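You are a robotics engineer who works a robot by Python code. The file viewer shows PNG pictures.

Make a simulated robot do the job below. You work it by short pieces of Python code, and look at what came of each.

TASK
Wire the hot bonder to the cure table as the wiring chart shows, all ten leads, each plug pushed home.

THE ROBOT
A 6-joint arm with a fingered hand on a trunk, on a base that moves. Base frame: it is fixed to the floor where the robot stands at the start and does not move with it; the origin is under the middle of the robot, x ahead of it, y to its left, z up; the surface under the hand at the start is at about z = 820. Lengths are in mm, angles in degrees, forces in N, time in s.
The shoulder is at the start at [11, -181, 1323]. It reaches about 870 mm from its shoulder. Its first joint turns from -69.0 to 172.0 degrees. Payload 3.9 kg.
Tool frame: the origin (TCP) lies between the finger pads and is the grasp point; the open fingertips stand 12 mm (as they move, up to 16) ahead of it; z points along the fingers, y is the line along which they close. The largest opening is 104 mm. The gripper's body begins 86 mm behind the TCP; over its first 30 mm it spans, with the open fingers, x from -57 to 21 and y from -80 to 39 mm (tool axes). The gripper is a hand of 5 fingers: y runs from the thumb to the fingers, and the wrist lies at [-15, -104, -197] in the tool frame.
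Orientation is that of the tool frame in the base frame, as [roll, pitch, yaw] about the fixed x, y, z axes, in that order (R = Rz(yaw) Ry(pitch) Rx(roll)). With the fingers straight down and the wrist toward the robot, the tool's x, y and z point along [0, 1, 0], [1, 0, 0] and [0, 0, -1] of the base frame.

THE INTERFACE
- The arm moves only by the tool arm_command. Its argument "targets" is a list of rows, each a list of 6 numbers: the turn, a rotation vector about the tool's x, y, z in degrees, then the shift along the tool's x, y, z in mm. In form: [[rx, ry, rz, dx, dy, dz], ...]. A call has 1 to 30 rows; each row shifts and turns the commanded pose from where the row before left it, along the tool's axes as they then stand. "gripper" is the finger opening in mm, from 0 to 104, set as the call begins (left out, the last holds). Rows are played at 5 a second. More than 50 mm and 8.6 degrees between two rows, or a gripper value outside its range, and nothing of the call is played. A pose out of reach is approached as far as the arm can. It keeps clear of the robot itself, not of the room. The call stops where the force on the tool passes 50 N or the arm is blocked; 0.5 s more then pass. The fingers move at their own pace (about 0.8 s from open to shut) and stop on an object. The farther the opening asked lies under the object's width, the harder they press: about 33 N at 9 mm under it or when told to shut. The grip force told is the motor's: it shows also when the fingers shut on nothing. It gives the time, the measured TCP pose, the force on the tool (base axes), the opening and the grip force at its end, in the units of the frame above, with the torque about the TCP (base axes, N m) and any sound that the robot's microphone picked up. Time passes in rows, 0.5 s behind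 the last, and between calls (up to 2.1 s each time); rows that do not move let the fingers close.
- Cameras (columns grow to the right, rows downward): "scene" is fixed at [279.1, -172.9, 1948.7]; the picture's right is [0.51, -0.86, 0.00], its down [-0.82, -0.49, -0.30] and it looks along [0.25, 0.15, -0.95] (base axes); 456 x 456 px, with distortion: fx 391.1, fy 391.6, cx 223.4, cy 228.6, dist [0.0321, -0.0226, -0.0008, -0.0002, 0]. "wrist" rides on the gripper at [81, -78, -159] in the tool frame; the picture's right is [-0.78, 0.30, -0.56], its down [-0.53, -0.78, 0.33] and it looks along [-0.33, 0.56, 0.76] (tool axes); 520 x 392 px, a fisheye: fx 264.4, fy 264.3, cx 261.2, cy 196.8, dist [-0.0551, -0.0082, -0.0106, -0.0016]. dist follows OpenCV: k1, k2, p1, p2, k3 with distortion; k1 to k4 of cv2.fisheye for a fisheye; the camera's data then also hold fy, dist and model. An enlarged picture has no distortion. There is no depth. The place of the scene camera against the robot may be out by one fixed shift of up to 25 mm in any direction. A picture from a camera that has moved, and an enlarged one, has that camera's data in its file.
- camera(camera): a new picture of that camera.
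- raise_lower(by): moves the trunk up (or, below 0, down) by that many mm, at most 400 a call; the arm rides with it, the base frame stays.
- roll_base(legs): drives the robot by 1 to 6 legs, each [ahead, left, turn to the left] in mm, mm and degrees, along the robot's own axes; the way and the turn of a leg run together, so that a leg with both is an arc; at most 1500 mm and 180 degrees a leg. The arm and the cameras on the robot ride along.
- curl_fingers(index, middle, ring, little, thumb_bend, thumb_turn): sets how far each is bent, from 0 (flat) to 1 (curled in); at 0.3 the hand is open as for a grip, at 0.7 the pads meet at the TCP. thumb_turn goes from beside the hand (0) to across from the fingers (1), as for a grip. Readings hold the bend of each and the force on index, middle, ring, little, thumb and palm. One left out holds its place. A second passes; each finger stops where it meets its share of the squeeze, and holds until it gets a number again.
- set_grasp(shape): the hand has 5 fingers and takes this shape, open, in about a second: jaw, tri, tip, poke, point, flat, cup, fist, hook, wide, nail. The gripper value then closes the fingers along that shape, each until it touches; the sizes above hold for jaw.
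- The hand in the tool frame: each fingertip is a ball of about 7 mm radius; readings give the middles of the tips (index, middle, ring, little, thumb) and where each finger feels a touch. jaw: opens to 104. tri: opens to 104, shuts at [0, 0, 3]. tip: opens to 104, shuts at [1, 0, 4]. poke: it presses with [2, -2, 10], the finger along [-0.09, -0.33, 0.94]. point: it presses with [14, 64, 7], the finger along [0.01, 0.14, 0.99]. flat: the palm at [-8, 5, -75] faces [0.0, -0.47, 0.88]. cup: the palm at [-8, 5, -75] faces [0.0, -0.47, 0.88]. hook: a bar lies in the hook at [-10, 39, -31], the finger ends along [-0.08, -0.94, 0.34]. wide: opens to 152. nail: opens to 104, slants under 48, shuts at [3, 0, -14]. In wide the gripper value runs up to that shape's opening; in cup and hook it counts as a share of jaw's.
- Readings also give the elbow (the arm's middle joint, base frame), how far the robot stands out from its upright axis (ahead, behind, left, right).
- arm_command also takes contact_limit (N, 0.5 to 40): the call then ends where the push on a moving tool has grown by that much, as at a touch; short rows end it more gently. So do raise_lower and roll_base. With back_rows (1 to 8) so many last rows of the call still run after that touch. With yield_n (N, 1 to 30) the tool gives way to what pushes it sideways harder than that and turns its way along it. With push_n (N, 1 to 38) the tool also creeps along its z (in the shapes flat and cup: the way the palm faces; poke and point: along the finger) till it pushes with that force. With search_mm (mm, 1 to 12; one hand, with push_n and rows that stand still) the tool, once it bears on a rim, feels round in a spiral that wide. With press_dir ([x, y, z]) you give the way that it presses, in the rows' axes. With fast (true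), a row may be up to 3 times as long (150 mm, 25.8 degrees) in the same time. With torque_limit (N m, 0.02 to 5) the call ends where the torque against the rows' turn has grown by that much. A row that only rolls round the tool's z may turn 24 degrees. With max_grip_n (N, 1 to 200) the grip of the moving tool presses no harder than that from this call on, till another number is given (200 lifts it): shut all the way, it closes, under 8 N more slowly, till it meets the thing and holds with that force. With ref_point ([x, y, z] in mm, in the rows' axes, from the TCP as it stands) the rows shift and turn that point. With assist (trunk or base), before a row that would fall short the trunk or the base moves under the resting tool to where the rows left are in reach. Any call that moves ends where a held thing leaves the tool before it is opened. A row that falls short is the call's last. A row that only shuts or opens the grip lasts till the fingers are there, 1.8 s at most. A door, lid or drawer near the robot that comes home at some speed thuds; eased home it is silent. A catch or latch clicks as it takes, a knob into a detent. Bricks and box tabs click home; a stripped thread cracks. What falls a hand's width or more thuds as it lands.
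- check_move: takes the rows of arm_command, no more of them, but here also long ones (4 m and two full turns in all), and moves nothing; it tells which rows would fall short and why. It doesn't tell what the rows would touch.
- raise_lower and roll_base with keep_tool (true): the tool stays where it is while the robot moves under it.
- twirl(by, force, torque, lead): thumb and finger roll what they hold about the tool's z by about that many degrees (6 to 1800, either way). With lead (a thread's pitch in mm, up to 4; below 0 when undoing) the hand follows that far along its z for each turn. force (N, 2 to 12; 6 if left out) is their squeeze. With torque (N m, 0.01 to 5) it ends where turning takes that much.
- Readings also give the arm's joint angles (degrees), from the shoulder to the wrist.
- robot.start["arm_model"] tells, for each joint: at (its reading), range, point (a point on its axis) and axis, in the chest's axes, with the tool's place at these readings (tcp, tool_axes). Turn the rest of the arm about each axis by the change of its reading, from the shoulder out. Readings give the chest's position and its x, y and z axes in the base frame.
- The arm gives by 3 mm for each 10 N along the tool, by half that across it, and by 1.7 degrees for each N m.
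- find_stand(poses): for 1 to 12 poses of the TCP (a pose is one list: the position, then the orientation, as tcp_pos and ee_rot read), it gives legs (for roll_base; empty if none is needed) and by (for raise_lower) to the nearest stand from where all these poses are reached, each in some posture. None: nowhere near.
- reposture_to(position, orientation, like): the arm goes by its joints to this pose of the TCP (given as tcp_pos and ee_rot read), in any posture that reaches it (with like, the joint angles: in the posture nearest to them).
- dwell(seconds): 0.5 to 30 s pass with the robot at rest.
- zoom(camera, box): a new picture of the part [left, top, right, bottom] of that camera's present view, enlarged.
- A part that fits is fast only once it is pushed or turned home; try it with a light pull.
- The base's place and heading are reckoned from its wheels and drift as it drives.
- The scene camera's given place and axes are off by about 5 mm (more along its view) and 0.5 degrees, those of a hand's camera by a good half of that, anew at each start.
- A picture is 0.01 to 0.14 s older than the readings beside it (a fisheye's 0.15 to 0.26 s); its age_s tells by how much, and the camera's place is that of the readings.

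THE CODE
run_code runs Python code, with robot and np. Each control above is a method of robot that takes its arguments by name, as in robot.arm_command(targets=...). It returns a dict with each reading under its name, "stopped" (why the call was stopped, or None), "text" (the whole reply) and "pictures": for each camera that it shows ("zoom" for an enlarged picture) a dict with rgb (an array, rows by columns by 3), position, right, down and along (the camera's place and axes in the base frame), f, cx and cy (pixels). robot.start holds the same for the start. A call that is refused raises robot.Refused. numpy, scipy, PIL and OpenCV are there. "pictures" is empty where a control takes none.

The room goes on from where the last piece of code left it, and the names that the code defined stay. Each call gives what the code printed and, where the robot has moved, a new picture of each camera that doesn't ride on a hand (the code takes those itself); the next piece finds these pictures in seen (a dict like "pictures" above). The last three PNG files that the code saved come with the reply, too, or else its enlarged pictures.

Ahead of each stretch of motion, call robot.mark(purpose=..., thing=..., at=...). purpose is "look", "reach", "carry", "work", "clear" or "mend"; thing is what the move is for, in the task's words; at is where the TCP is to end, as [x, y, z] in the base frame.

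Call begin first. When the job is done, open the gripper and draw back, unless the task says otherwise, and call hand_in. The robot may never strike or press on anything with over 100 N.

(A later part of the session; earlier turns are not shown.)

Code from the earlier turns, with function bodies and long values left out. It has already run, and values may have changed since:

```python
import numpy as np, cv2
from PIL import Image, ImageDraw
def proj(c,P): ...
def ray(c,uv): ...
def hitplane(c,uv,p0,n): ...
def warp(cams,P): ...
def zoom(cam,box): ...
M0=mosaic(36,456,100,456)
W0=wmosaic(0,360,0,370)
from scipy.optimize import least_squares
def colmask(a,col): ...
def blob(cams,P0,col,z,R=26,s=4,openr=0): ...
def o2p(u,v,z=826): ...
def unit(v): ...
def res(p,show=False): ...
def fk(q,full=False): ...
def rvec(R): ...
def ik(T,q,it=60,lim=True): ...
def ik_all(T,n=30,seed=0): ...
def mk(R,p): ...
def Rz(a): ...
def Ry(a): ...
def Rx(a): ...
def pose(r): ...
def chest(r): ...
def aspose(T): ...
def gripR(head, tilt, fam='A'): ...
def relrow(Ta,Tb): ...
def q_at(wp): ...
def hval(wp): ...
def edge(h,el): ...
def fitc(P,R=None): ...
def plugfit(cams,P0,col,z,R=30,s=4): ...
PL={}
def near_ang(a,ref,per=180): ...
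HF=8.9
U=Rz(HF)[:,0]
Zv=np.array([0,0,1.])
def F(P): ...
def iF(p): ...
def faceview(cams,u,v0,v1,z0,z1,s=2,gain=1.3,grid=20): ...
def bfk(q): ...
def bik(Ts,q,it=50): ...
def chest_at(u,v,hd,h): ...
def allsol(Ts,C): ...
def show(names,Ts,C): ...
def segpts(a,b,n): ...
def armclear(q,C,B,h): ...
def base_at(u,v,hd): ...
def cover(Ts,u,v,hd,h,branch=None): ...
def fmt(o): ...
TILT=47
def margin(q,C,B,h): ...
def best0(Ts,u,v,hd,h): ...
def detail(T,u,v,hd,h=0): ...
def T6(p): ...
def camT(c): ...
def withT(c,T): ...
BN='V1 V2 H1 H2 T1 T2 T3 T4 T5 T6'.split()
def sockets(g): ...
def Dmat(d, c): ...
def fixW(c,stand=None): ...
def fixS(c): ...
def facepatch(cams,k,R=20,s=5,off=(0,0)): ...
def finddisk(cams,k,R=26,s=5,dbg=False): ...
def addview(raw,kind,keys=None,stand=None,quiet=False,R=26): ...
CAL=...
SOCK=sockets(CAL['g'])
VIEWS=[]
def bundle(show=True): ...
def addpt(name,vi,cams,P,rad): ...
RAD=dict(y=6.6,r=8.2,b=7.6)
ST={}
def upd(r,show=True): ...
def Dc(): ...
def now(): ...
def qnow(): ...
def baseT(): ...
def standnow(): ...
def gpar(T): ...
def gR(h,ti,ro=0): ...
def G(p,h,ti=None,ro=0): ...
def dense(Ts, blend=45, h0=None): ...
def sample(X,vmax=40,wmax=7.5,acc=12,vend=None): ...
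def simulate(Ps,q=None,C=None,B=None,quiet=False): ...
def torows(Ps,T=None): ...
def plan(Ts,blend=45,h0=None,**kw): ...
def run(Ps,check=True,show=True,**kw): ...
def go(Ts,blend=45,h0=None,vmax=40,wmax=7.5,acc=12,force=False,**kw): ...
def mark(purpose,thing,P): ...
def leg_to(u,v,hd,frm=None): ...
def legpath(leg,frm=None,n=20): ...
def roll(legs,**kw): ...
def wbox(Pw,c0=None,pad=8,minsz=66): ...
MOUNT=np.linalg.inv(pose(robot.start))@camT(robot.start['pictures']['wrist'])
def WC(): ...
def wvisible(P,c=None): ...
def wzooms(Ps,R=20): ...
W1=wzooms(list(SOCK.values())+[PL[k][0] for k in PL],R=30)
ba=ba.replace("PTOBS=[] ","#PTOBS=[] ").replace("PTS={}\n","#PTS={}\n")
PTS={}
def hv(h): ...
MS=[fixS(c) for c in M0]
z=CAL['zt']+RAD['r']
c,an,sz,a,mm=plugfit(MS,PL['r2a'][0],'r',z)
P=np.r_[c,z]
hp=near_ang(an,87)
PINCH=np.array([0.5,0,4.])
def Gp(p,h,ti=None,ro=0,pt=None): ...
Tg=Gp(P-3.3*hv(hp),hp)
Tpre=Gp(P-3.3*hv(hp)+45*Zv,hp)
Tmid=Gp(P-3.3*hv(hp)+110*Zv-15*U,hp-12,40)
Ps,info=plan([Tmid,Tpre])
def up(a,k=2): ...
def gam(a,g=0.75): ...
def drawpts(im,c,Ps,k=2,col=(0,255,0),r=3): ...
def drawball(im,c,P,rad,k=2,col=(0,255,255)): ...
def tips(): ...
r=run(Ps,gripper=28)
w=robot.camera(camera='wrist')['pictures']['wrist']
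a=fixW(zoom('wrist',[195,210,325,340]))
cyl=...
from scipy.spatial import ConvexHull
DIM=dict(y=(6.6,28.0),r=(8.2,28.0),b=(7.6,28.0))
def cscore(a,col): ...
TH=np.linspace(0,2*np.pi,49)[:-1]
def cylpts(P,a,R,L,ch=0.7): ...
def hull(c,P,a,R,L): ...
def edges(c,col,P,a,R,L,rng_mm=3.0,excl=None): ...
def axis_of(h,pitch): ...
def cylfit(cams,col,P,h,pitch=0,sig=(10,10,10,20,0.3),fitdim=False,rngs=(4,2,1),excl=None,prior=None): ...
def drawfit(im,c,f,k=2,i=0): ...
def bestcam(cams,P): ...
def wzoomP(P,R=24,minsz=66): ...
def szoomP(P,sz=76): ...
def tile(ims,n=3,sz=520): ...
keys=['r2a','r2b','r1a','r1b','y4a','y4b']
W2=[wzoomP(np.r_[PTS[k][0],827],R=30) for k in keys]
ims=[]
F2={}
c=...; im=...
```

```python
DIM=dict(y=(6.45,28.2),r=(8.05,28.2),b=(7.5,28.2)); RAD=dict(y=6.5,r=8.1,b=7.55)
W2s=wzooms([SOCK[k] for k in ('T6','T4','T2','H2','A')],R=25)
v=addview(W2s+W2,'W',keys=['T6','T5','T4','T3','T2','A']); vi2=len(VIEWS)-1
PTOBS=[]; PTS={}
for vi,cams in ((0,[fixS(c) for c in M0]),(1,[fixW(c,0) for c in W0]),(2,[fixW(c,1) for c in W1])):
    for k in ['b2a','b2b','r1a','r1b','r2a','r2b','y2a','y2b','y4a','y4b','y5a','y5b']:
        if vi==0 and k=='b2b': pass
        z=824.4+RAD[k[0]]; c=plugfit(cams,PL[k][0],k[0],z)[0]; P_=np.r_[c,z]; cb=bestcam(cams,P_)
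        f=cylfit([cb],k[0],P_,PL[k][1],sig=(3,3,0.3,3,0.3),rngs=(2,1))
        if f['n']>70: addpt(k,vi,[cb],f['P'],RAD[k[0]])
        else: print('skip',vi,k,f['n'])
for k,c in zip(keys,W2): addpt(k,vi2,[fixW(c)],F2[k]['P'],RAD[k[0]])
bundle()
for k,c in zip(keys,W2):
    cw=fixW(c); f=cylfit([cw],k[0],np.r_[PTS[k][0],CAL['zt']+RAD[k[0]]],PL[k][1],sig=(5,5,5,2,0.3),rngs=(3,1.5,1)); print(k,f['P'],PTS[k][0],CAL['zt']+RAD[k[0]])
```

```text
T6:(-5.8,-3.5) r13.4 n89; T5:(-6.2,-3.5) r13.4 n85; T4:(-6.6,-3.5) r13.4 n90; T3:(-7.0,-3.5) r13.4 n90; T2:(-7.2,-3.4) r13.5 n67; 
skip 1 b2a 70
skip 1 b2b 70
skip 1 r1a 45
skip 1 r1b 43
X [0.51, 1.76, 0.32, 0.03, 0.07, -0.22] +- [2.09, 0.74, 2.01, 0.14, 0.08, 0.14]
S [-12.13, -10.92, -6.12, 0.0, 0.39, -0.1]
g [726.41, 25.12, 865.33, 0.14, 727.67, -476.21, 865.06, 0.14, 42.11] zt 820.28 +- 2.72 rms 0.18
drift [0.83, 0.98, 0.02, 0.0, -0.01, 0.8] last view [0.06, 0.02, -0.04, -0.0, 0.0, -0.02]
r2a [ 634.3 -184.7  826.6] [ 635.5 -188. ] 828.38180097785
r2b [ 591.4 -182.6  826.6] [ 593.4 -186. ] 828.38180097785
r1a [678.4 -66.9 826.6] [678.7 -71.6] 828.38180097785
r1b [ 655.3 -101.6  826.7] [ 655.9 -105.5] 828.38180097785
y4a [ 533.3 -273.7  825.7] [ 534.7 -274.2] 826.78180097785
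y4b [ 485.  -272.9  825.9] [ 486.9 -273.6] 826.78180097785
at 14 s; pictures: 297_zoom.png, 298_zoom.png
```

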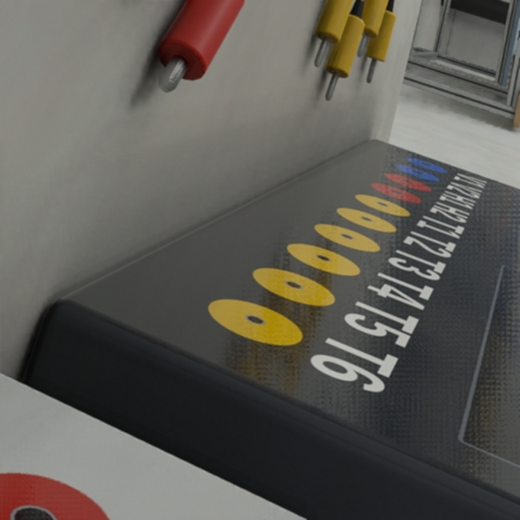

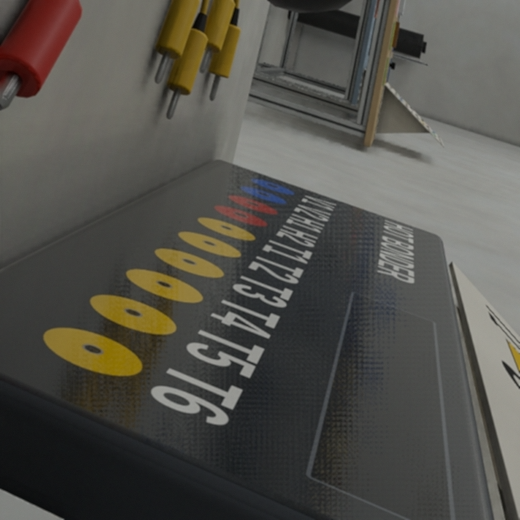

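```python
for k,c in zip(keys,W2):
    cw=fixW(c); f=cylfit([cw],k[0],np.r_[PTS[k][0],CAL['zt']+RAD[k[0]]],PL[k][1],sig=(5,5,0.05,2,0.3),rngs=(2,1),fitdim=True); print(k,f['P'],round(f['R'],2),round(f['L'],2),round(f['h'],1))
P=np.r_[PTS['r2a'][0],CAL['zt']+RAD['r']]; hp=87.0
tp=np.array(ST['r']['fingertips']); PINCH=(tp[0]+tp[4])/2; print(PINCH)
Tg=Gp(P-3.3*hv(hp)-1.5*Zv,hp)
Ps,info=plan([Tg],vmax=10,acc=6)
r=run(Ps,contact_limit=3); print(tips()[[0,4]], P, gpar(now()))
a=fixW(zoom('wrist',[215,195,305,285])); im=up(gam(a['rgb']))
for t_ in tips()[[0,4]]: drawball(im,a,t_,7)
drawpts(im,a,[P,P+14.2*hv(hp),P-14.2*hv(hp)]); im.save('a.png')
b=fixS(szoomP(P)); im=up(gam(b['rgb']))
for t_ in tips()[[0,4]]: drawball(im,b,t_,7)
im.save('b.png')
```

```text
r2a [ 635.5 -187.8  828.4] 7.9 27.74 87.0
r2b [ 593.2 -185.7  828.4] 7.88 27.8 87.1
r1a [678.8 -71.9 828.4] 7.79 28.03 -31.1
r1b [ 656.  -105.7  828.4] 7.84 28.01 -31.1
y4a [ 535.1 -274.7  826.8] 6.34 28.0 -79.5
y4b [ 486.7 -273.6  826.8] 6.31 28.13 -86.1
[-0.1 -0.3  3.8]
sim n=7 err 0.0 dq 4 col 128 tb 80 bx 21 |q5| 94 jm [89, 57, 40, 72, 21, 6] end [31, 34, 42, 84, -94, -166]
t=16.6 stop=None tcpF=[597.1, -290.2, 829.9] f=[-0.7, -0.8, 1.0] w=25.9 gf=0.1 ff=[0.7, 0.0, 0.0, 0.0, 0.2, 0.0] q=[30, 35, 46, 86, -94, -164] [('touch', [[3.0, 23.0, 11.6], None, None, None, [3.4, -25.4, 12.6]]), ("joints allow a turn about the tool's z of", [130.0, -20.0]), ('stops so far', 1)]
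[[ 613.6 -190.   827.3]
 [ 657.2 -193.   828.3]] [ 635.5 -188.   828.4] [87.  47.4 -0.2]
at 17 s; pictures: scene, a.png, b.png
```

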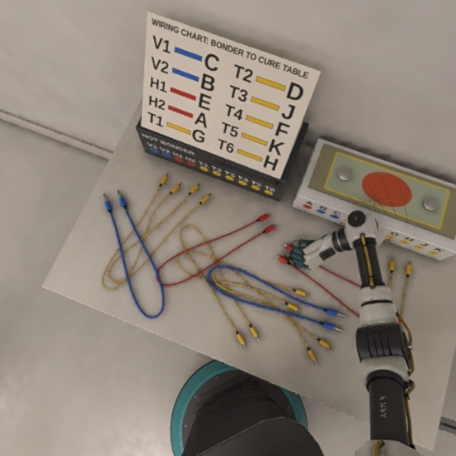

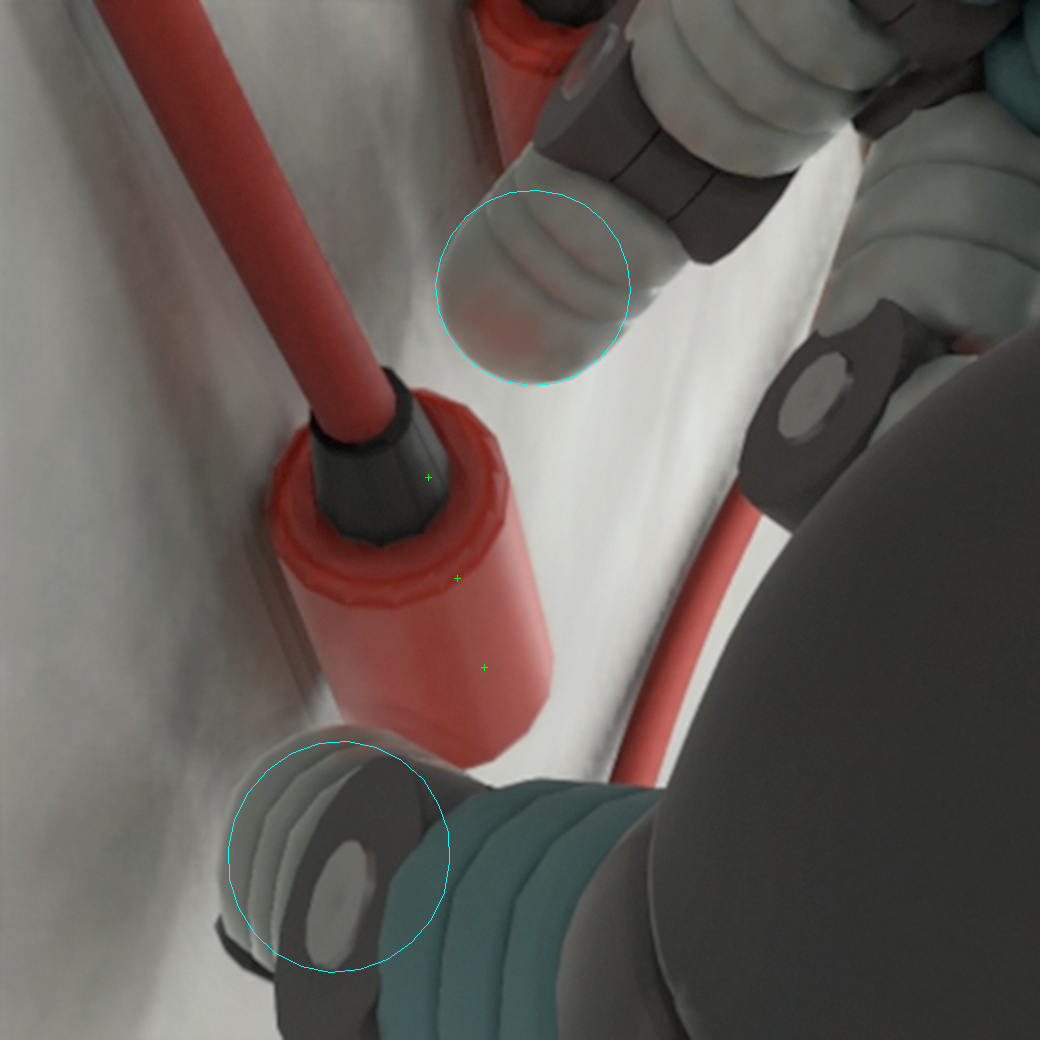

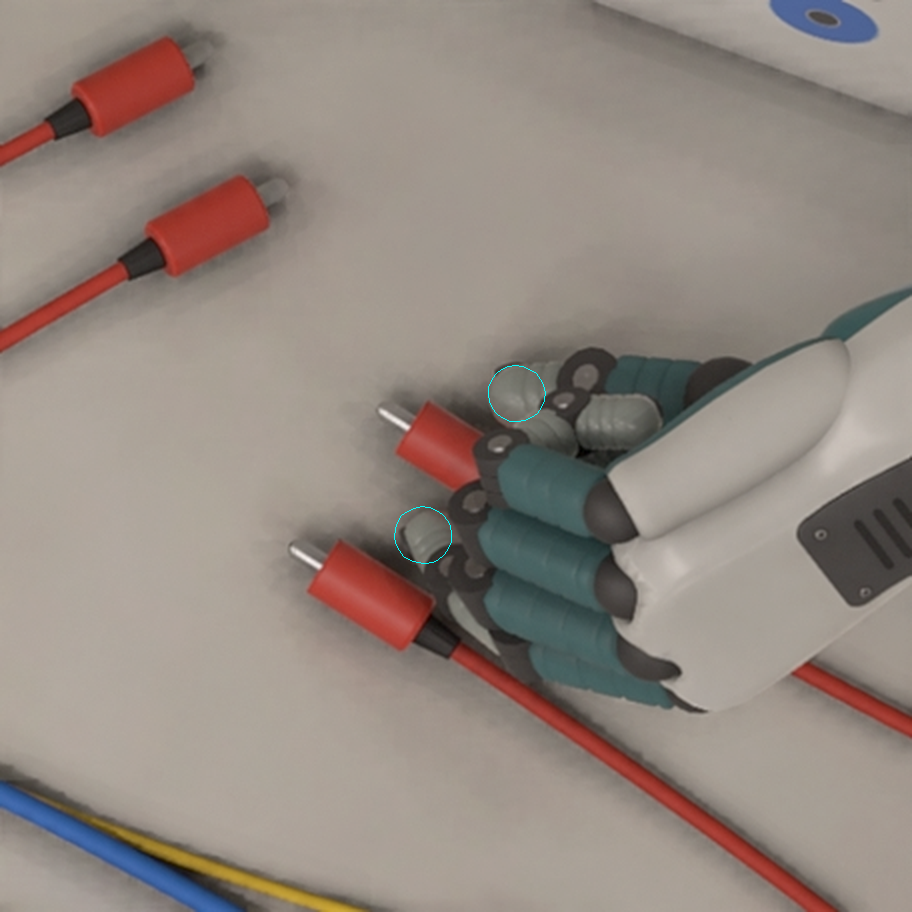

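```python
DIM=dict(y=(6.33,28.0),r=(7.88,27.9),b=(7.35,28.0)); RAD=dict(y=6.4,r=7.9,b=7.4)
aw=zoom('wrist',[215,195,305,285]); bs=szoomP(P)
a=fixW(aw); b=fixS(bs)
f=cylfit([a],'r',P-2*Zv,87,sig=(5,5,5,3,1),rngs=(4,2,1)); print(f['P'],f['h'],f['pitch'],f['n'],f['ne'],f['sd'].round(2).tolist())
im=up(gam(a['rgb'])); drawfit(im,a,f); im.save('a.png')
f2=cylfit([a,b],'r',f['P'],87,sig=(5,5,5,3,3),rngs=(2,1)); print(f2['P'],f2['h'],f2['pitch'],f2['n'],f2['ne'],f2['sd'].round(2).tolist())
print(ST['r']['tcp_pos'],ST['r']['ee_rot'],aw['position'],(pose(ST['r'])@MOUNT)[:3,3], aw['along'],(pose(ST['r'])@MOUNT)[:3,2].round(4).tolist())
```

```text
[ 636.8 -188.4  825.9] 87.2996932237578 -0.21896381979927362 81 94 [0.58, 1.49, 0.45, 0.56, 0.39, 0.06, 0.15]
[ 636.4 -187.9  825.8] 87.40336338064323 0.24155066089247712 135 168 [0.04, 0.08, 0.05, 0.3, 0.28, 0.03, 0.13]
[636.6, -203.3, 829.8] [-179.7, 47.4, -93.6] [ 703.1 -380.9  879.3] [ 702.5 -379.3  877.7] [-0.5  0.8 -0.3] [-0.501, 0.8218, -0.2715]
at 17 s; pictures: a.png
```

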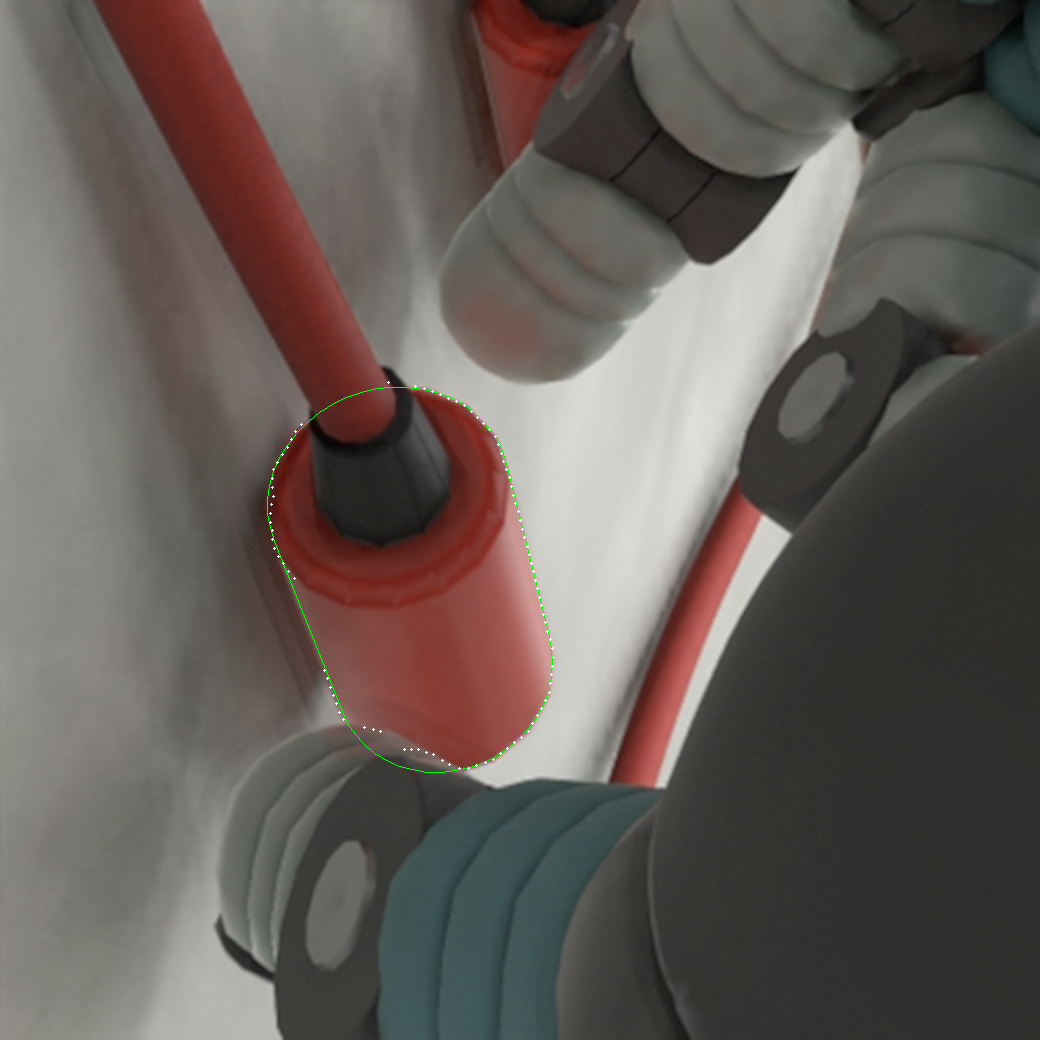

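```python
def toolof(c): return camT(c)@np.linalg.inv(MOUNT)
Ta=toolof(aw); print(Ta[:3,3],gpar(Ta).round(2).tolist(), gpar(pose(ST['r'])).round(2).tolist(),ST['r']['tcp_pos'])
w=robot.camera(camera='wrist'); print(w.keys()); Ta=toolof(w['pictures']['wrist']); print(Ta[:3,3],gpar(Ta).round(2).tolist())
Ta=toolof(W2[0]); print(Ta[:3,3],gpar(Dc()@Ta).round(2).tolist(), Tpre[:3,3], (Dc()@Ta)[:3,3])
print(ST['r']['text'])
```

```text
[ 636.9 -205.   831.3] [86.21, 47.29, -0.02] [86.18, 47.4, -0.2] [636.6, -203.3, 829.8]
dict_keys(['stopped', 'text', 'taken', 'pictures'])
[ 636.9 -205.   831.3] [86.21, 47.29, -0.02]
[ 634.8 -202.4  882.4] [86.92, 47.02, 0.17] [ 633.6 -194.5  880.7] [ 632.9 -193.5  882.5]
t: 16.6
tcp_pos: [636.6, -203.3, 829.8]
ee_rot: [-179.7, 47.4, -93.6]
wrist_force: [-0.6, -0.9, 1.0]
moment: [0.0, 0.01, -0.01]
width: 25.9
gripper_force: 0.1
shape: tip
bend: [0.59, 0.93, 0.95, 0.96, 0.61, 1.0]
finger forces: [0.7, 0.0, 0.0, 0.0, 0.2, 0.0]
fingertips: [[-0.3, 21.4, 4.1], [-9.0, -4.4, -46.8], [-25.2, -6.2, -54.2], [-35.8, -8.2, -61.2], [-0.4, -22.3, 3.0]]
touch: [[3.0, 23.0, 11.6], -, -, -, [3.4, -25.4, 12.6]]
joint angles: [29.5, 34.6, 0.0, 45.8, 85.9, -93.9, -164.1]
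elbow: [456.7, -454.5, 1101.2]
joints allow a turn about the tool's z of: [130.0, -20.0]
trunk travel left (down, up): [-425.0, 32.0]
robot x, y, heading: [54.1, -381.5, 54.9]
stands out: [504.0, 309.0, 284.0, 589.0]
chest position: [45.5, -404.9, 1322.4]
chest axes: [[0.5733, 0.8194, -0.0044], [-0.8193, 0.5733, 0.0036], [0.0055, 0.0016, 1.0]]
stops so far: 1
at 17 s; pictures: none, as the robot has not moved
```

```python
r=robot.dwell(seconds=0.5); print(r['text'])
w=robot.camera(camera='wrist'); Ta=toolof(w['pictures']['wrist']); print(Ta[:3,3],gpar(Ta).round(2).tolist())
upd(r);
```

```text
t: 17.1
tcp_pos: [636.5, -203.5, 829.8]
ee_rot: [-179.8, 47.3, -93.7]
wrist_force: [-0.4, -0.4, 1.2]
mean force: [0.54, 0.3, 0.89]
moment: [0.03, 0.05, -0.02]
width: 25.9
gripper_force: 0.0
shape: tip
bend: [0.59, 0.93, 0.95, 0.96, 0.61, 1.0]
finger forces: [0.8, 0.1, 0.1, 0.1, 0.4, 0.0]
fingertips: [[-0.3, 21.4, 4.1], [-9.0, -4.4, -46.8], [-25.2, -6.2, -54.2], [-35.8, -8.2, -61.2], [-0.4, -22.3, 3.0]]
touch: [[3.0, 23.7, 11.5], -, -, -, -]
joint angles: [29.4, 34.6, 0.0, 45.9, 85.8, -93.9, -164.0]
elbow: [456.7, -454.5, 1101.2]
trunk travel left (down, up): [-425.0, 32.0]
robot x, y, heading: [54.1, -381.5, 54.9]
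stands out: [503.0, 309.0, 284.0, 589.0]
chest position: [45.3, -405.0, 1322.4]
chest axes: [[0.5732, 0.8194, -0.0043], [-0.8194, 0.5732, 0.0035], [0.0053, 0.0015, 1.0]]
stops so far: 1
[ 636.8 -205.2  831.3] [86.18, 47.22, -0.05]
t=17.1 stop=None tcpF=[596.9, -290.3, 829.9] f=[-0.5, -0.3, 1.2] w=25.9 gf=0.0 ff=[0.8, 0.1, 0.1, 0.1, 0.4, 0.0] q=[29, 35, 46, 86, -94, -164] [('mean force', [0.54, 0.3, 0.89]), ('touch', [[3.0, 23.7, 11.5], None, None, None, None]), ('stops so far', 1)]
at 17 s; pictures: scene
```

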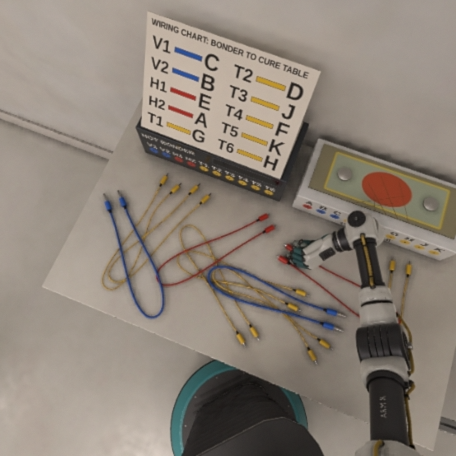

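```python
MOUNT[:3,3]=[81,-78,-159]
r=upd(robot.arm_command(targets=[[0,0,0,0,0,0]],gripper=0)); print(r['fingertips'])
aw3=zoom('wrist',[220,205,295,280]); bs3=szoomP(P)
a=fixW(aw3); b=fixS(bs3)
f=cylfit([a,b],'r',f2['P'],87,sig=(5,5,5,5,5),rngs=(3,2,1)); print(f['P'],f['h'],f['pitch'],f['n'],f['ne'],f['sd'].round(2).tolist())
im=up(gam(a['rgb'])); drawfit(im,a,f); im.save('a.png')
im=up(gam(b['rgb'])); drawfit(im,b,f,i=1); im.save('b.png')
```

```text
t=18.1 stop=None tcpF=[596.0, -290.4, 832.2] f=[-1.3, -0.3, 1.8] w=6.9 gf=23.3 ff=[4.6, 0.1, 0.0, 0.1, 1.9, 0.1] q=[29, 35, 46, 86, -94, -164] [('mean force', [-0.12, -0.09, 1.39]), ('touch', [[2.9, 12.8, 10.3], None, None, None, [-1.0, -6.3, 3.1]]), ("joints allow a turn about the tool's z of", [130.0, -20.0]), ('stops so far', 1)]
[[0.4, 13.8, 4.7], [-9.0, -4.4, -46.8], [-25.2, -6.2, -54.2], [-35.8, -8.2, -61.2], [-0.1, -12.9, 3.3]]
[ 633.4 -187.7  829.3] 90.04490744677248 -1.359935575319806 99 147 [0.06, 0.1, 0.05, 0.37, 0.35, 0.03, 0.12]
at 18 s; pictures: scene, a.png, b.png
```

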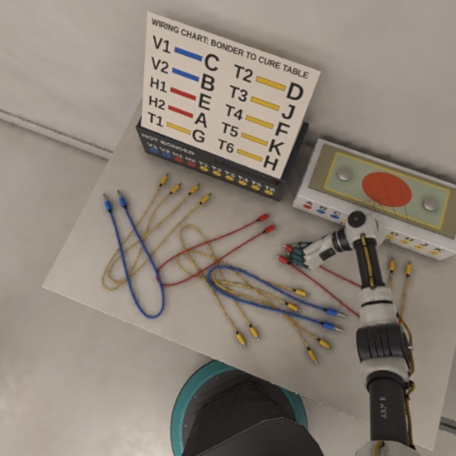

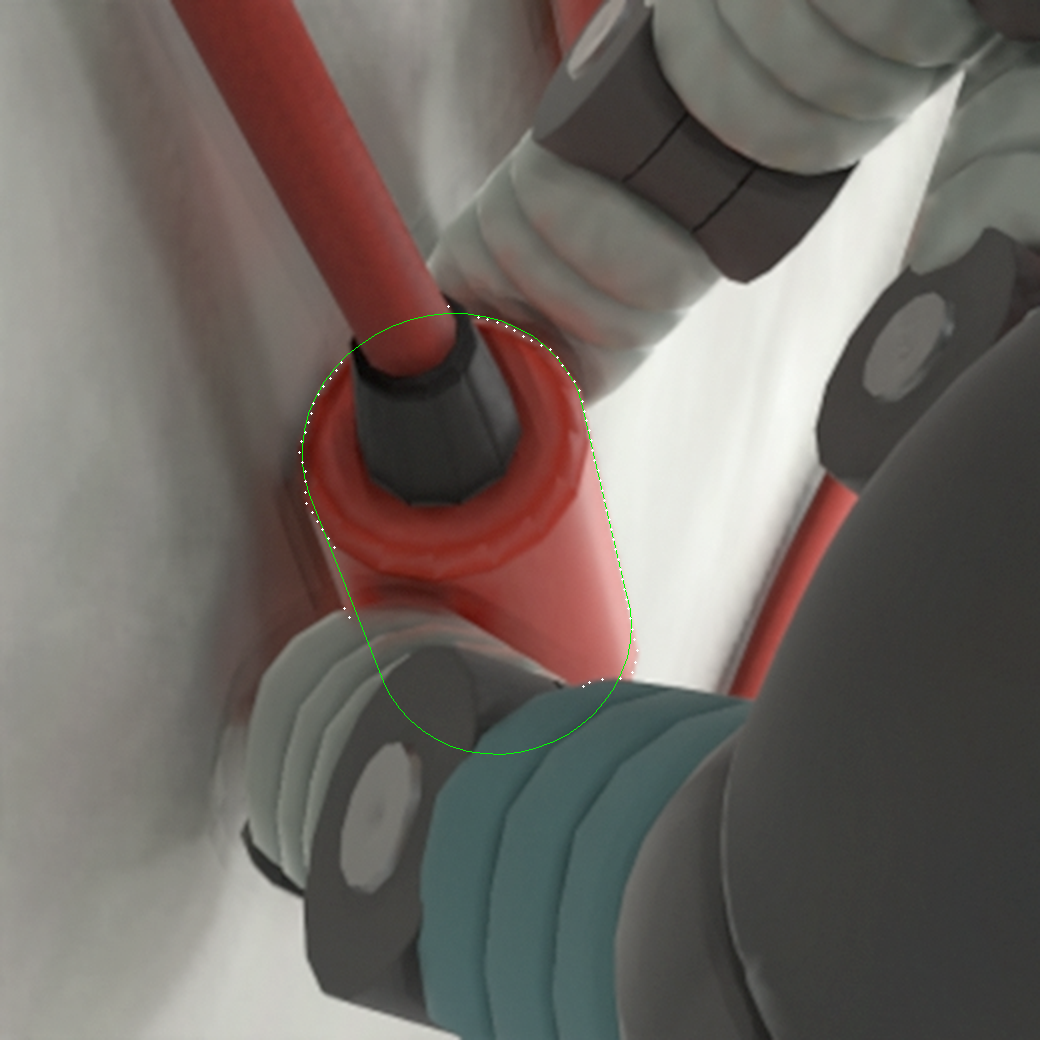

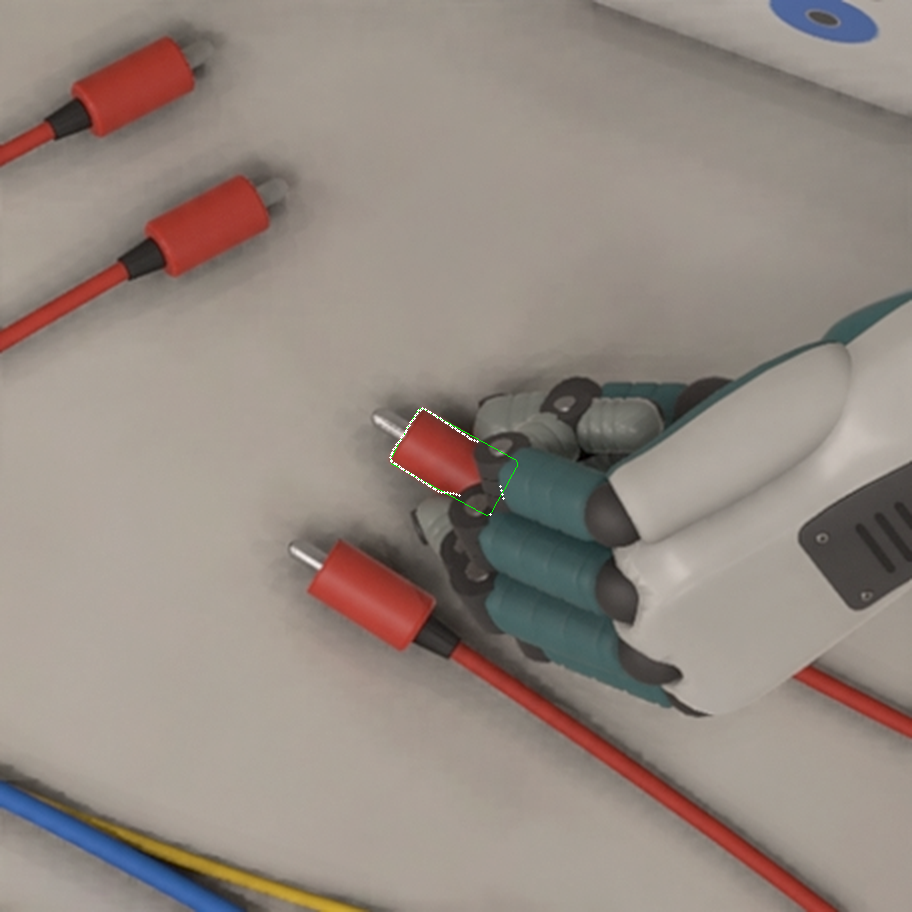

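```python
mark('carry','first plug of the right red lead, to socket A',SOCK['A']-20*U)
T=now(); r=go([mk(T[:3,:3],T[:3,3]+45*Zv)],vmax=20,acc=8); print(r['fingertips'])
aw3=zoom('wrist',[220,205,295,280]); bs3=szoomP(now()[:3,3])
a=fixW(aw3); b=fixS(bs3)
up(gam(a['rgb'])).save('a.png'); up(gam(b['rgb'])).save('b.png')
Ta=toolof(aw3); print(np.linalg.inv(pose(r))@Ta[:,3])
```

```text
sim n=5 err 0.0 dq 5 col 126 tb 84 bx 27 |q5| 94 jm [90, 58, 44, 72, 21, 8] end [24, 39, 60, 92, -94, -154]
t=19.6 stop=None tcpF=[596.8, -290.7, 875.8] f=[0.3, 0.4, -0.3] w=11.2 gf=15.0 ff=[13.1, 0.0, 0.0, 0.0, 13.3, 0.0] q=[23, 39, 62, 92, -94, -153] [('touch', [[3.4, 8.3, 3.8], None, None, None, [0.3, -5.6, 1.0]]), ("joints allow a turn about the tool's z of", [120.0, -30.0]), ('stops so far', 1)]
[[3.0, 12.7, 4.3], [-9.0, -2.2, -57.6], [-24.5, -5.7, -64.9], [-36.7, -5.9, -70.2], [0.3, -11.2, 1.3]]
[ 1.  -0.8 -2.   1. ]
at 20 s; pictures: scene, a.png, b.png
```

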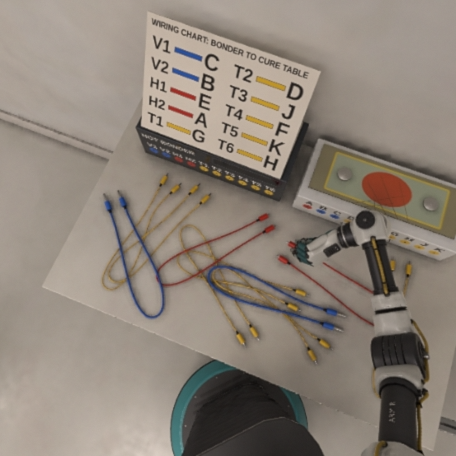

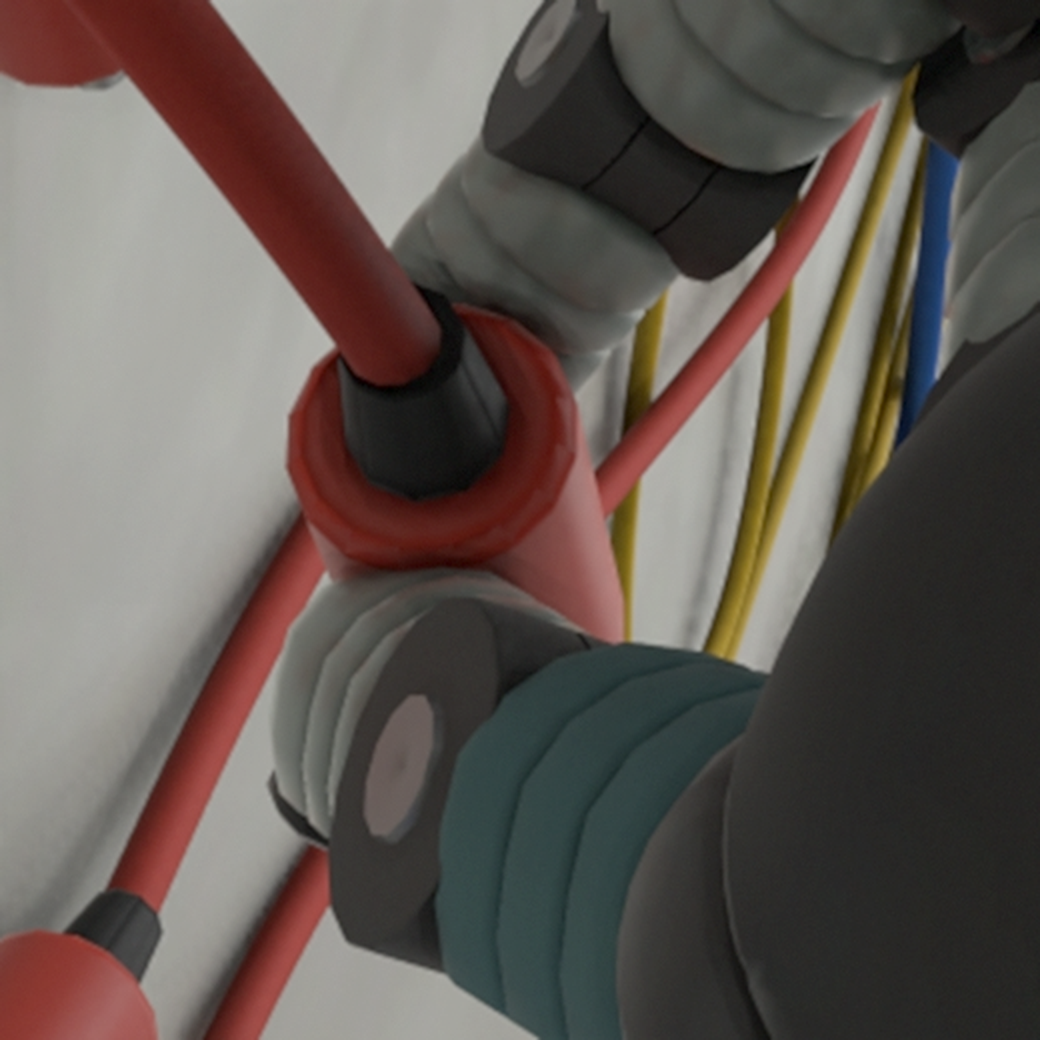

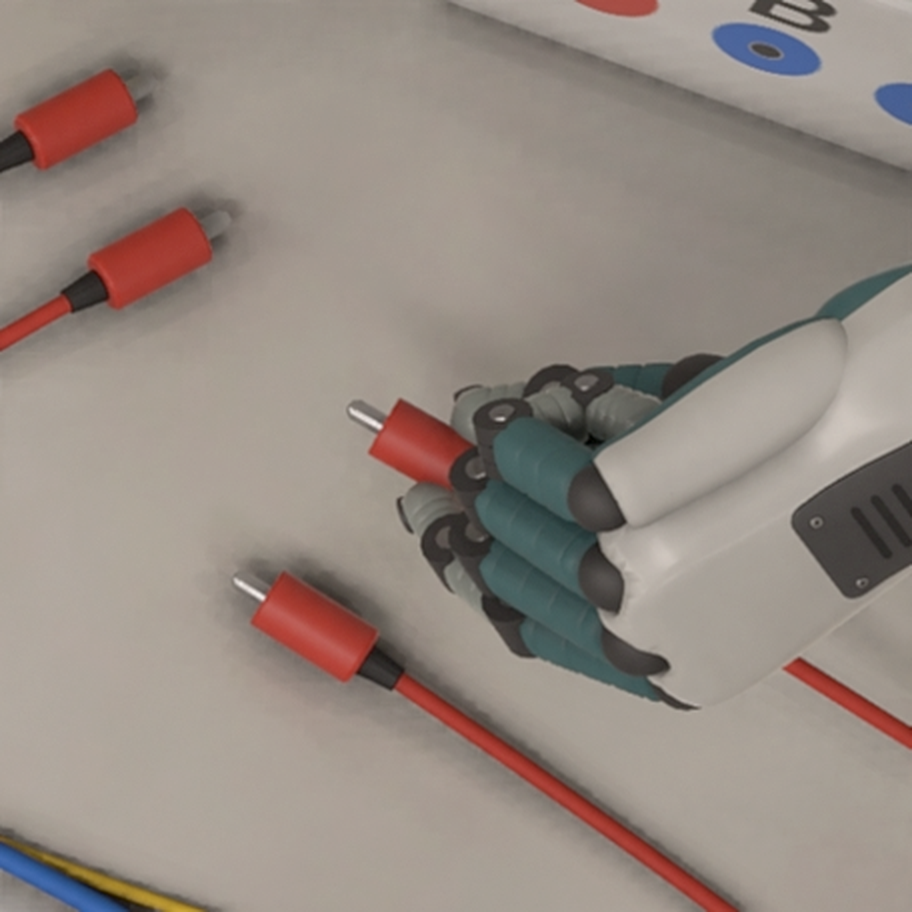

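```python
inh=r'''
RG=gR(0,TILT)                      # tool axes in the grip frame (x along the pin, y left, z up; origin TCP)
def wgrip(c): return withT(c,mk(RG,np.zeros(3))@MOUNT@T6(CAL['X']))
def sgrip(c,T=None): return withT(c,mk(RG,np.zeros(3))@np.linalg.inv(now() if T is None else T)@camT(fixS(c)))
def gtips(r=None): return np.array((r or ST['r'])['fingertips'])@RG.T
def capsule_excl(caps):
    def ex(c,uv):
        d=ray(c,uv); o=c['position']
        for A,B,R in caps:
            Q=A+(B-A)*np.linspace(0,1,12)[:,None]-o
            if np.linalg.norm(np.cross(Q,d),axis=1).min()<R: return True
        return False
    return ex
def handcaps(r=None,scene=False):
    t=np.array((r or ST['r'])['fingertips']); th=t[4]; ix=t[0]
    caps=[(th,th+[0,-7,-14],8.6),(th+[0,-9,-18],th+[0,-20,-40],9.0),(np.array([0,-28,-62.]),np.array([0,-28,-80.]),17)]
    if scene: caps+=[(ix,ix+[2,12,-18],8.6)]+[(np.array([x,-8,z]),np.array([x,18,z+6]),11) for x,z in ((-9,-38),(-25,-45),(-38,-52))]+[(np.array([x,18,z]),np.array([x,20,-75]),11) for x,z in ((-9,-32),(-25,-39),(-40,-46))]
    return [(RG@A,RG@B,R) for A,B,R in caps]
BOOT=dict(r=[4.75,10.0,2.6],y=[3.9,10.0,1.8],b=[5.0,10.0,3.3])   # boot radius at the body, its length, cord radius
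def arcpts(c,col,C,a,rad,sign,span,rng):
    # edge points along the part of a circle that faces the camera; sign +1: colour inside, black outside
    sc=c['_sc'+col]; v=c['position']-C; e1=unit(v-a*(v@a)); e2=np.cross(a,e1); out=[]
    for th in np.radians(np.linspace(-span,span,21)):
        e=np.cos(th)*e1+np.sin(th)*e2; t=np.arange(-rng-0.45,rng+0.451,0.03); Q=proj(c,C+e*(rad+t)[:,None]).astype(np.float32)
        p=cv2.remap(sc,Q[None,:,0],Q[None,:,1],cv2.INTER_LINEAR)[0]*sign; k=15; d=p[:-2*k]-p[2*k:]; g=-np.gradient(p)[k:-k]; j=(d+8*g).argmax()
        if d[j]<15: continue
        seg=p[j:j+2*k+1]; m=(seg[0]+seg[-1])/2; ii=np.where((seg[:-1]>=m)&(seg[1:]<m))[0]
        if len(ii): ii=ii[0]; w=(seg[ii]-m)/(seg[ii]-seg[ii+1]); out.append(Q[j+ii]*(1-w)+Q[j+ii+1]*w)
    return np.array(out,float).reshape(-1,2)
def arcres(c,E,C,a,rad):
    if not len(E): return np.zeros(0)
    return np.linalg.norm(hitplane(c,E,C,a)-C,axis=1)-rad
def rob(r): return np.sign(r)*1.5*np.sqrt(np.log1p((r/1.5)**2))
def inhand(cw,col,cs=None,x0=None,fitboot=False,r=None,draw=True,useboot=True,sang=8):
    w=wgrip(cw); s=sgrip(cs) if cs is not None else None; R,L=DIM[col]; gt=gtips(r); mid=(gt[0]+gt[4])/2
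    exw=capsule_excl(handcaps(r)); exs=capsule_excl(handcaps(r,True))
    xi=np.r_[mid+[3.3,0,0],0,0] if x0 is None else np.array(x0,float)
    def solve(xi,rngs):
        x=np.r_[xi,0,0,0,BOOT[col]]
        for rg in rngs:
            a=axis_of(x[3],x[4]); Ew,pw=edges(w,col,x[:3],a,R,L,rg,exw)
            Es,ps=edges(s,col,x[:3]+x[5:8],a,R,L,rg,exs) if s else (np.zeros((0,2)),1)
            ub=useboot and rg<=1.5
            Eb=arcpts(w,col,x[:3]-a*L/2,a,x[8],-1,75,rg) if ub else []; Ec=arcpts(w,col,x[:3]-a*(L/2+x[9]),a,x[10],1,55,rg) if ub else []
            def f(x):
                a=axis_of(x[3],x[4]); sg=0.12*max(rg,1); rr=[np.zeros(0)]
                if len(Ew): eq=hull(w,x[:3],a,R,L)[1]; rr.append((Ew@eq[:,:2].T+eq[:,2]).max(1)/pw/sg)
                if len(Es): eq=hull(s,x[:3]+x[5:8],a,R,L)[1]; rr.append((Es@eq[:,:2].T+eq[:,2]).max(1)/ps/(sg*1.3))
                rr+=[arcres(w,Eb,x[:3]-a*L/2,a,x[8])/sg,arcres(w,Ec,x[:3]-a*(L/2+x[9]),a,x[10])/sg]
                d=mid-x[:3]; al=d@a; dp=d-a*al
                pr=[dp[1]/0.5,dp[2]/2,(al+3.3)/2.5,x[3]/sang,x[4]/sang]+list(x[5:8]/2)+list((x[8:]-BOOT[col])/([1,0.01,1] if fitboot else [0.03,0.01,0.03]))
                return np.r_[rob(np.concatenate(rr)),2*np.array(pr)]
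            so=least_squares(f,x,max_nfev=20); x=so.x
        ne=len(so.fun)-11
        return x,so,int((np.abs(so.fun[:ne])<1.3).sum()),ne,(Ew,Es,Eb,Ec)
    best=None
    for d in ([0,0,0,0,0],[0,0,0,0,-12],[0,0,0,0,12],[4,0,0,0,0],[-4,0,0,0,0]):
        o=solve(xi+d,(3,2,1.2,0.8,0.8))
        if best is None or o[2]>best[2]: best=o
        if best[2]>0.9*best[3] and best[2]>(75 if useboot else 40): break
    x,so,n,ne,(Ew,Es,Eb,Ec)=best; a=axis_of(x[3],x[4]); sd=2*np.sqrt(np.diag(np.linalg.pinv(so.jac.T@so.jac)))
    H=dict(P=x[:3],h=x[3],pitch=x[4],a=a,R=R,L=L,col=col,x=x,front=x[:3]+a*L/2,grip=(x[:3]+a*L/2-mid)@a,n=n,ne=ne)
    print(f"in hand: P {np.round(x[:3],2).tolist()} h {x[3]:.1f}+-{sd[3]:.1f} pitch {x[4]:.1f}+-{sd[4]:.1f} front {np.round(H['front'],2).tolist()} grip {H['grip']:.1f} mid {np.round(mid,1).tolist()} inl {n}/{ne} (w{len(Ew)} s{len(Es)} b{len(Eb)} c{len(Ec)}) off {np.round(x[5:8],1).tolist()}"+(f" boot {np.round(x[8:],2).tolist()}" if fitboot else ''))
    if draw:
        im=up(gam(w['rgb'])); drawfit(im,w,dict(H,E=[(np.vstack([Ew]+[e for e in (Eb,Ec) if len(e)]),0)]))
        for t_ in gt[[0,4]]: drawball(im,w,t_,7)
        H['im']=[im]
        if s: im=up(gam(s['rgb'])); drawfit(im,s,dict(H,P=x[:3]+x[5:8],E=[(Es,0)])); H['im'].append(im)
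    return H
'''
open('inh.py','w').write(inh); exec(inh)
H=inhand(aw3,'r',bs3,useboot=False)
H=inhand(aw3,'r',bs3,fitboot=True,x0=H['x'][:5]); tile(H['im'],2,780).save('a.png')
```

```text
in hand: P [6.25, 0.51, -3.65] h 2.7+-0.7 pitch -1.0+-0.5 front [20.19, 1.16, -3.9] grip 19.3 mid [0.9, 0.8, -3.1] inl 87/104 (w55 s49 b0 c0) off [-1.1, 1.2, -1.0]
in hand: P [6.57, 0.7, -3.76] h 2.8+-0.6 pitch -0.7+-0.4 front [20.51, 1.38, -3.93] grip 19.6 mid [0.9, 0.8, -3.1] inl 124/146 (w55 s49 b21 c21) off [-1.4, 1.0, -0.9] boot [4.27, 10.0, 2.27]
at 20 s; pictures: a.png
```

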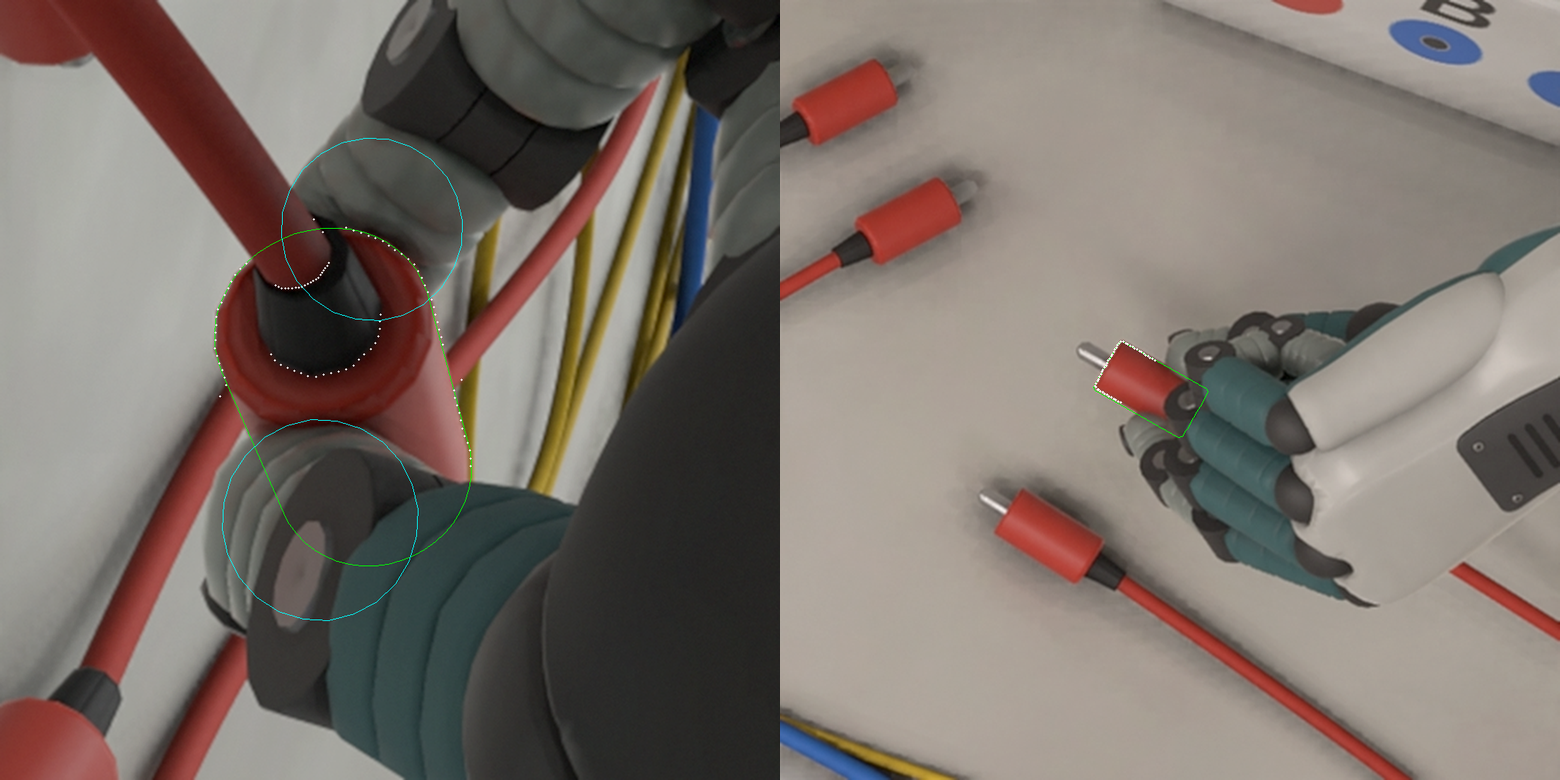

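```python
BOOT['r']=[4.27,10.0,2.27]
ba=ba.replace("        r+=[x[:6]/[3,3,3,.35,.35,.35]","        for u,tp in BALLS:\n            Tm=MOUNT@X; r.append(np.cross(u,(tp-Tm[:3,3])@Tm[:3,:3])/0.5)\n        r+=[x[:6]/[3,3,3,.35,.35,.35]").replace("e/[0.5,0.5,0.5,0.08,0.08,0.08]","e/[0.9,0.9,0.9,0.1,0.1,0.1]").replace("(x[21]-822)/6]","(x[21]-819.5)/1.0,(g[8]-42)/0.1]")
exec(ba); open('ba.py','w').write(ba)
u_=ray(aw,(np.array([537,286.])+0.5)/2-0.5)@camT(aw)[:3,:3]; BALLS=[(u_,np.array([-0.3,21.4,4.1]))]
bundle()
H=inhand(aw3,'r',bs3,x0=H['x'][:5],draw=False); H1=inhand(aw3,'r',None,draw=False)
PINL=dict(r=10.0,y=12.0,b=24.0)
def faceU(k): return hv(HF+CAL['g'][3 if k in BN else 7])
def insT(H,k,gap,S=None,lat=(0,0)):
    # tool pose with the plug on the socket's axis, its shoulder gap mm off the face
    u=faceU(k); hd=np.degrees(np.arctan2(u[1],u[0])); S=SOCK[k] if S is None else S
    Rp=Rz(H['h'])@Ry(-H['pitch']); Rg=Rz(hd)@Rp.T
    return mk(Rg@RG,S-gap*u+np.cross(Zv,u)*lat[0]+Zv*lat[1]-Rg@H['front'])
Tp=insT(H,'A',24); Tm=insT(H,'A',65); Tm=G(Tm[:3,3]+8*Zv,gpar(Tm)[0]+14)
Ps,info=plan([Tm,Tp]); r=run(Ps)
w=robot.camera(camera='wrist')['pictures']['wrist']; up(w['rgb']).save('w.png')
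aw4=zoom('wrist',[220,205,295,280]); bs4=szoomP(now()[:3,3])
H=inhand(aw4,'r',None,x0=H['x'][:5]); tile(H['im']+[up(gam(bs4['rgb']))],2,780).save('a.png')
```

```text
X [0.94, 1.69, 0.89, 0.02, 0.08, -0.22] +- [0.55, 0.67, 1.12, 0.15, 0.09, 0.14]
S [-11.12, -10.84, -4.33, -0.02, 0.38, -0.09]
g [726.04, 23.83, 865.37, 0.13, 727.2, -476.61, 865.1, 0.12, 42.04] zt 820.38 +- 0.8 rms 0.19
drift [0.59, 0.05, -0.04, 0.0, -0.0, 0.8] last view [-0.21, 0.22, -0.21, -0.01, -0.01, -0.02]
in hand: P [6.61, 0.91, -3.36] h 2.7+-0.4 pitch -0.7+-0.2 front [20.54, 1.57, -3.54] grip 19.6 mid [0.9, 0.8, -3.1] inl 125/149 (w57 s50 b21 c21) off [-1.3, 0.8, -0.9]
in hand: P [6.69, 0.96, -3.38] h 2.7+-0.4 pitch -0.7+-0.3 front [20.62, 1.62, -3.56] grip 19.7 mid [0.9, 0.8, -3.1] inl 89/99 (w57 s0 b21 c21) off [-0.0, 0.0, -0.0]
sim n=14 err 0.0 dq 13 col 73 tb 113 bx 60 |q5| 34 jm [64, 47, 48, 67, 21, 19] end [5, 24, 87, 20, -34, -57]
t=23.1 stop=None tcpF=[682.6, -287.9, 867.9] f=[0.2, 0.7, 0.1] w=11.2 gf=14.5 ff=[13.4, 0.0, 0.0, 0.1, 13.4, 0.0] q=[5, 24, 87, 20, -35, -57] [('touch', [[2.6, 8.4, 4.3], None, None, None, [-0.2, -6.2, 1.4]]), ("joints allow a turn about the tool's z of", [20.0, -140.0]), ('stops so far', 1)]
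in hand: P [7.32, 0.41, -2.55] h 4.8+-0.4 pitch 2.4+-0.3 front [21.21, 1.58, -1.97] grip 20.6 mid [0.6, 0.3, -2.7] inl 102/106 (w64 s0 b21 c21) off [0.0, 0.0, 0.0]
at 24 s; pictures: scene, w.png, a.png
```

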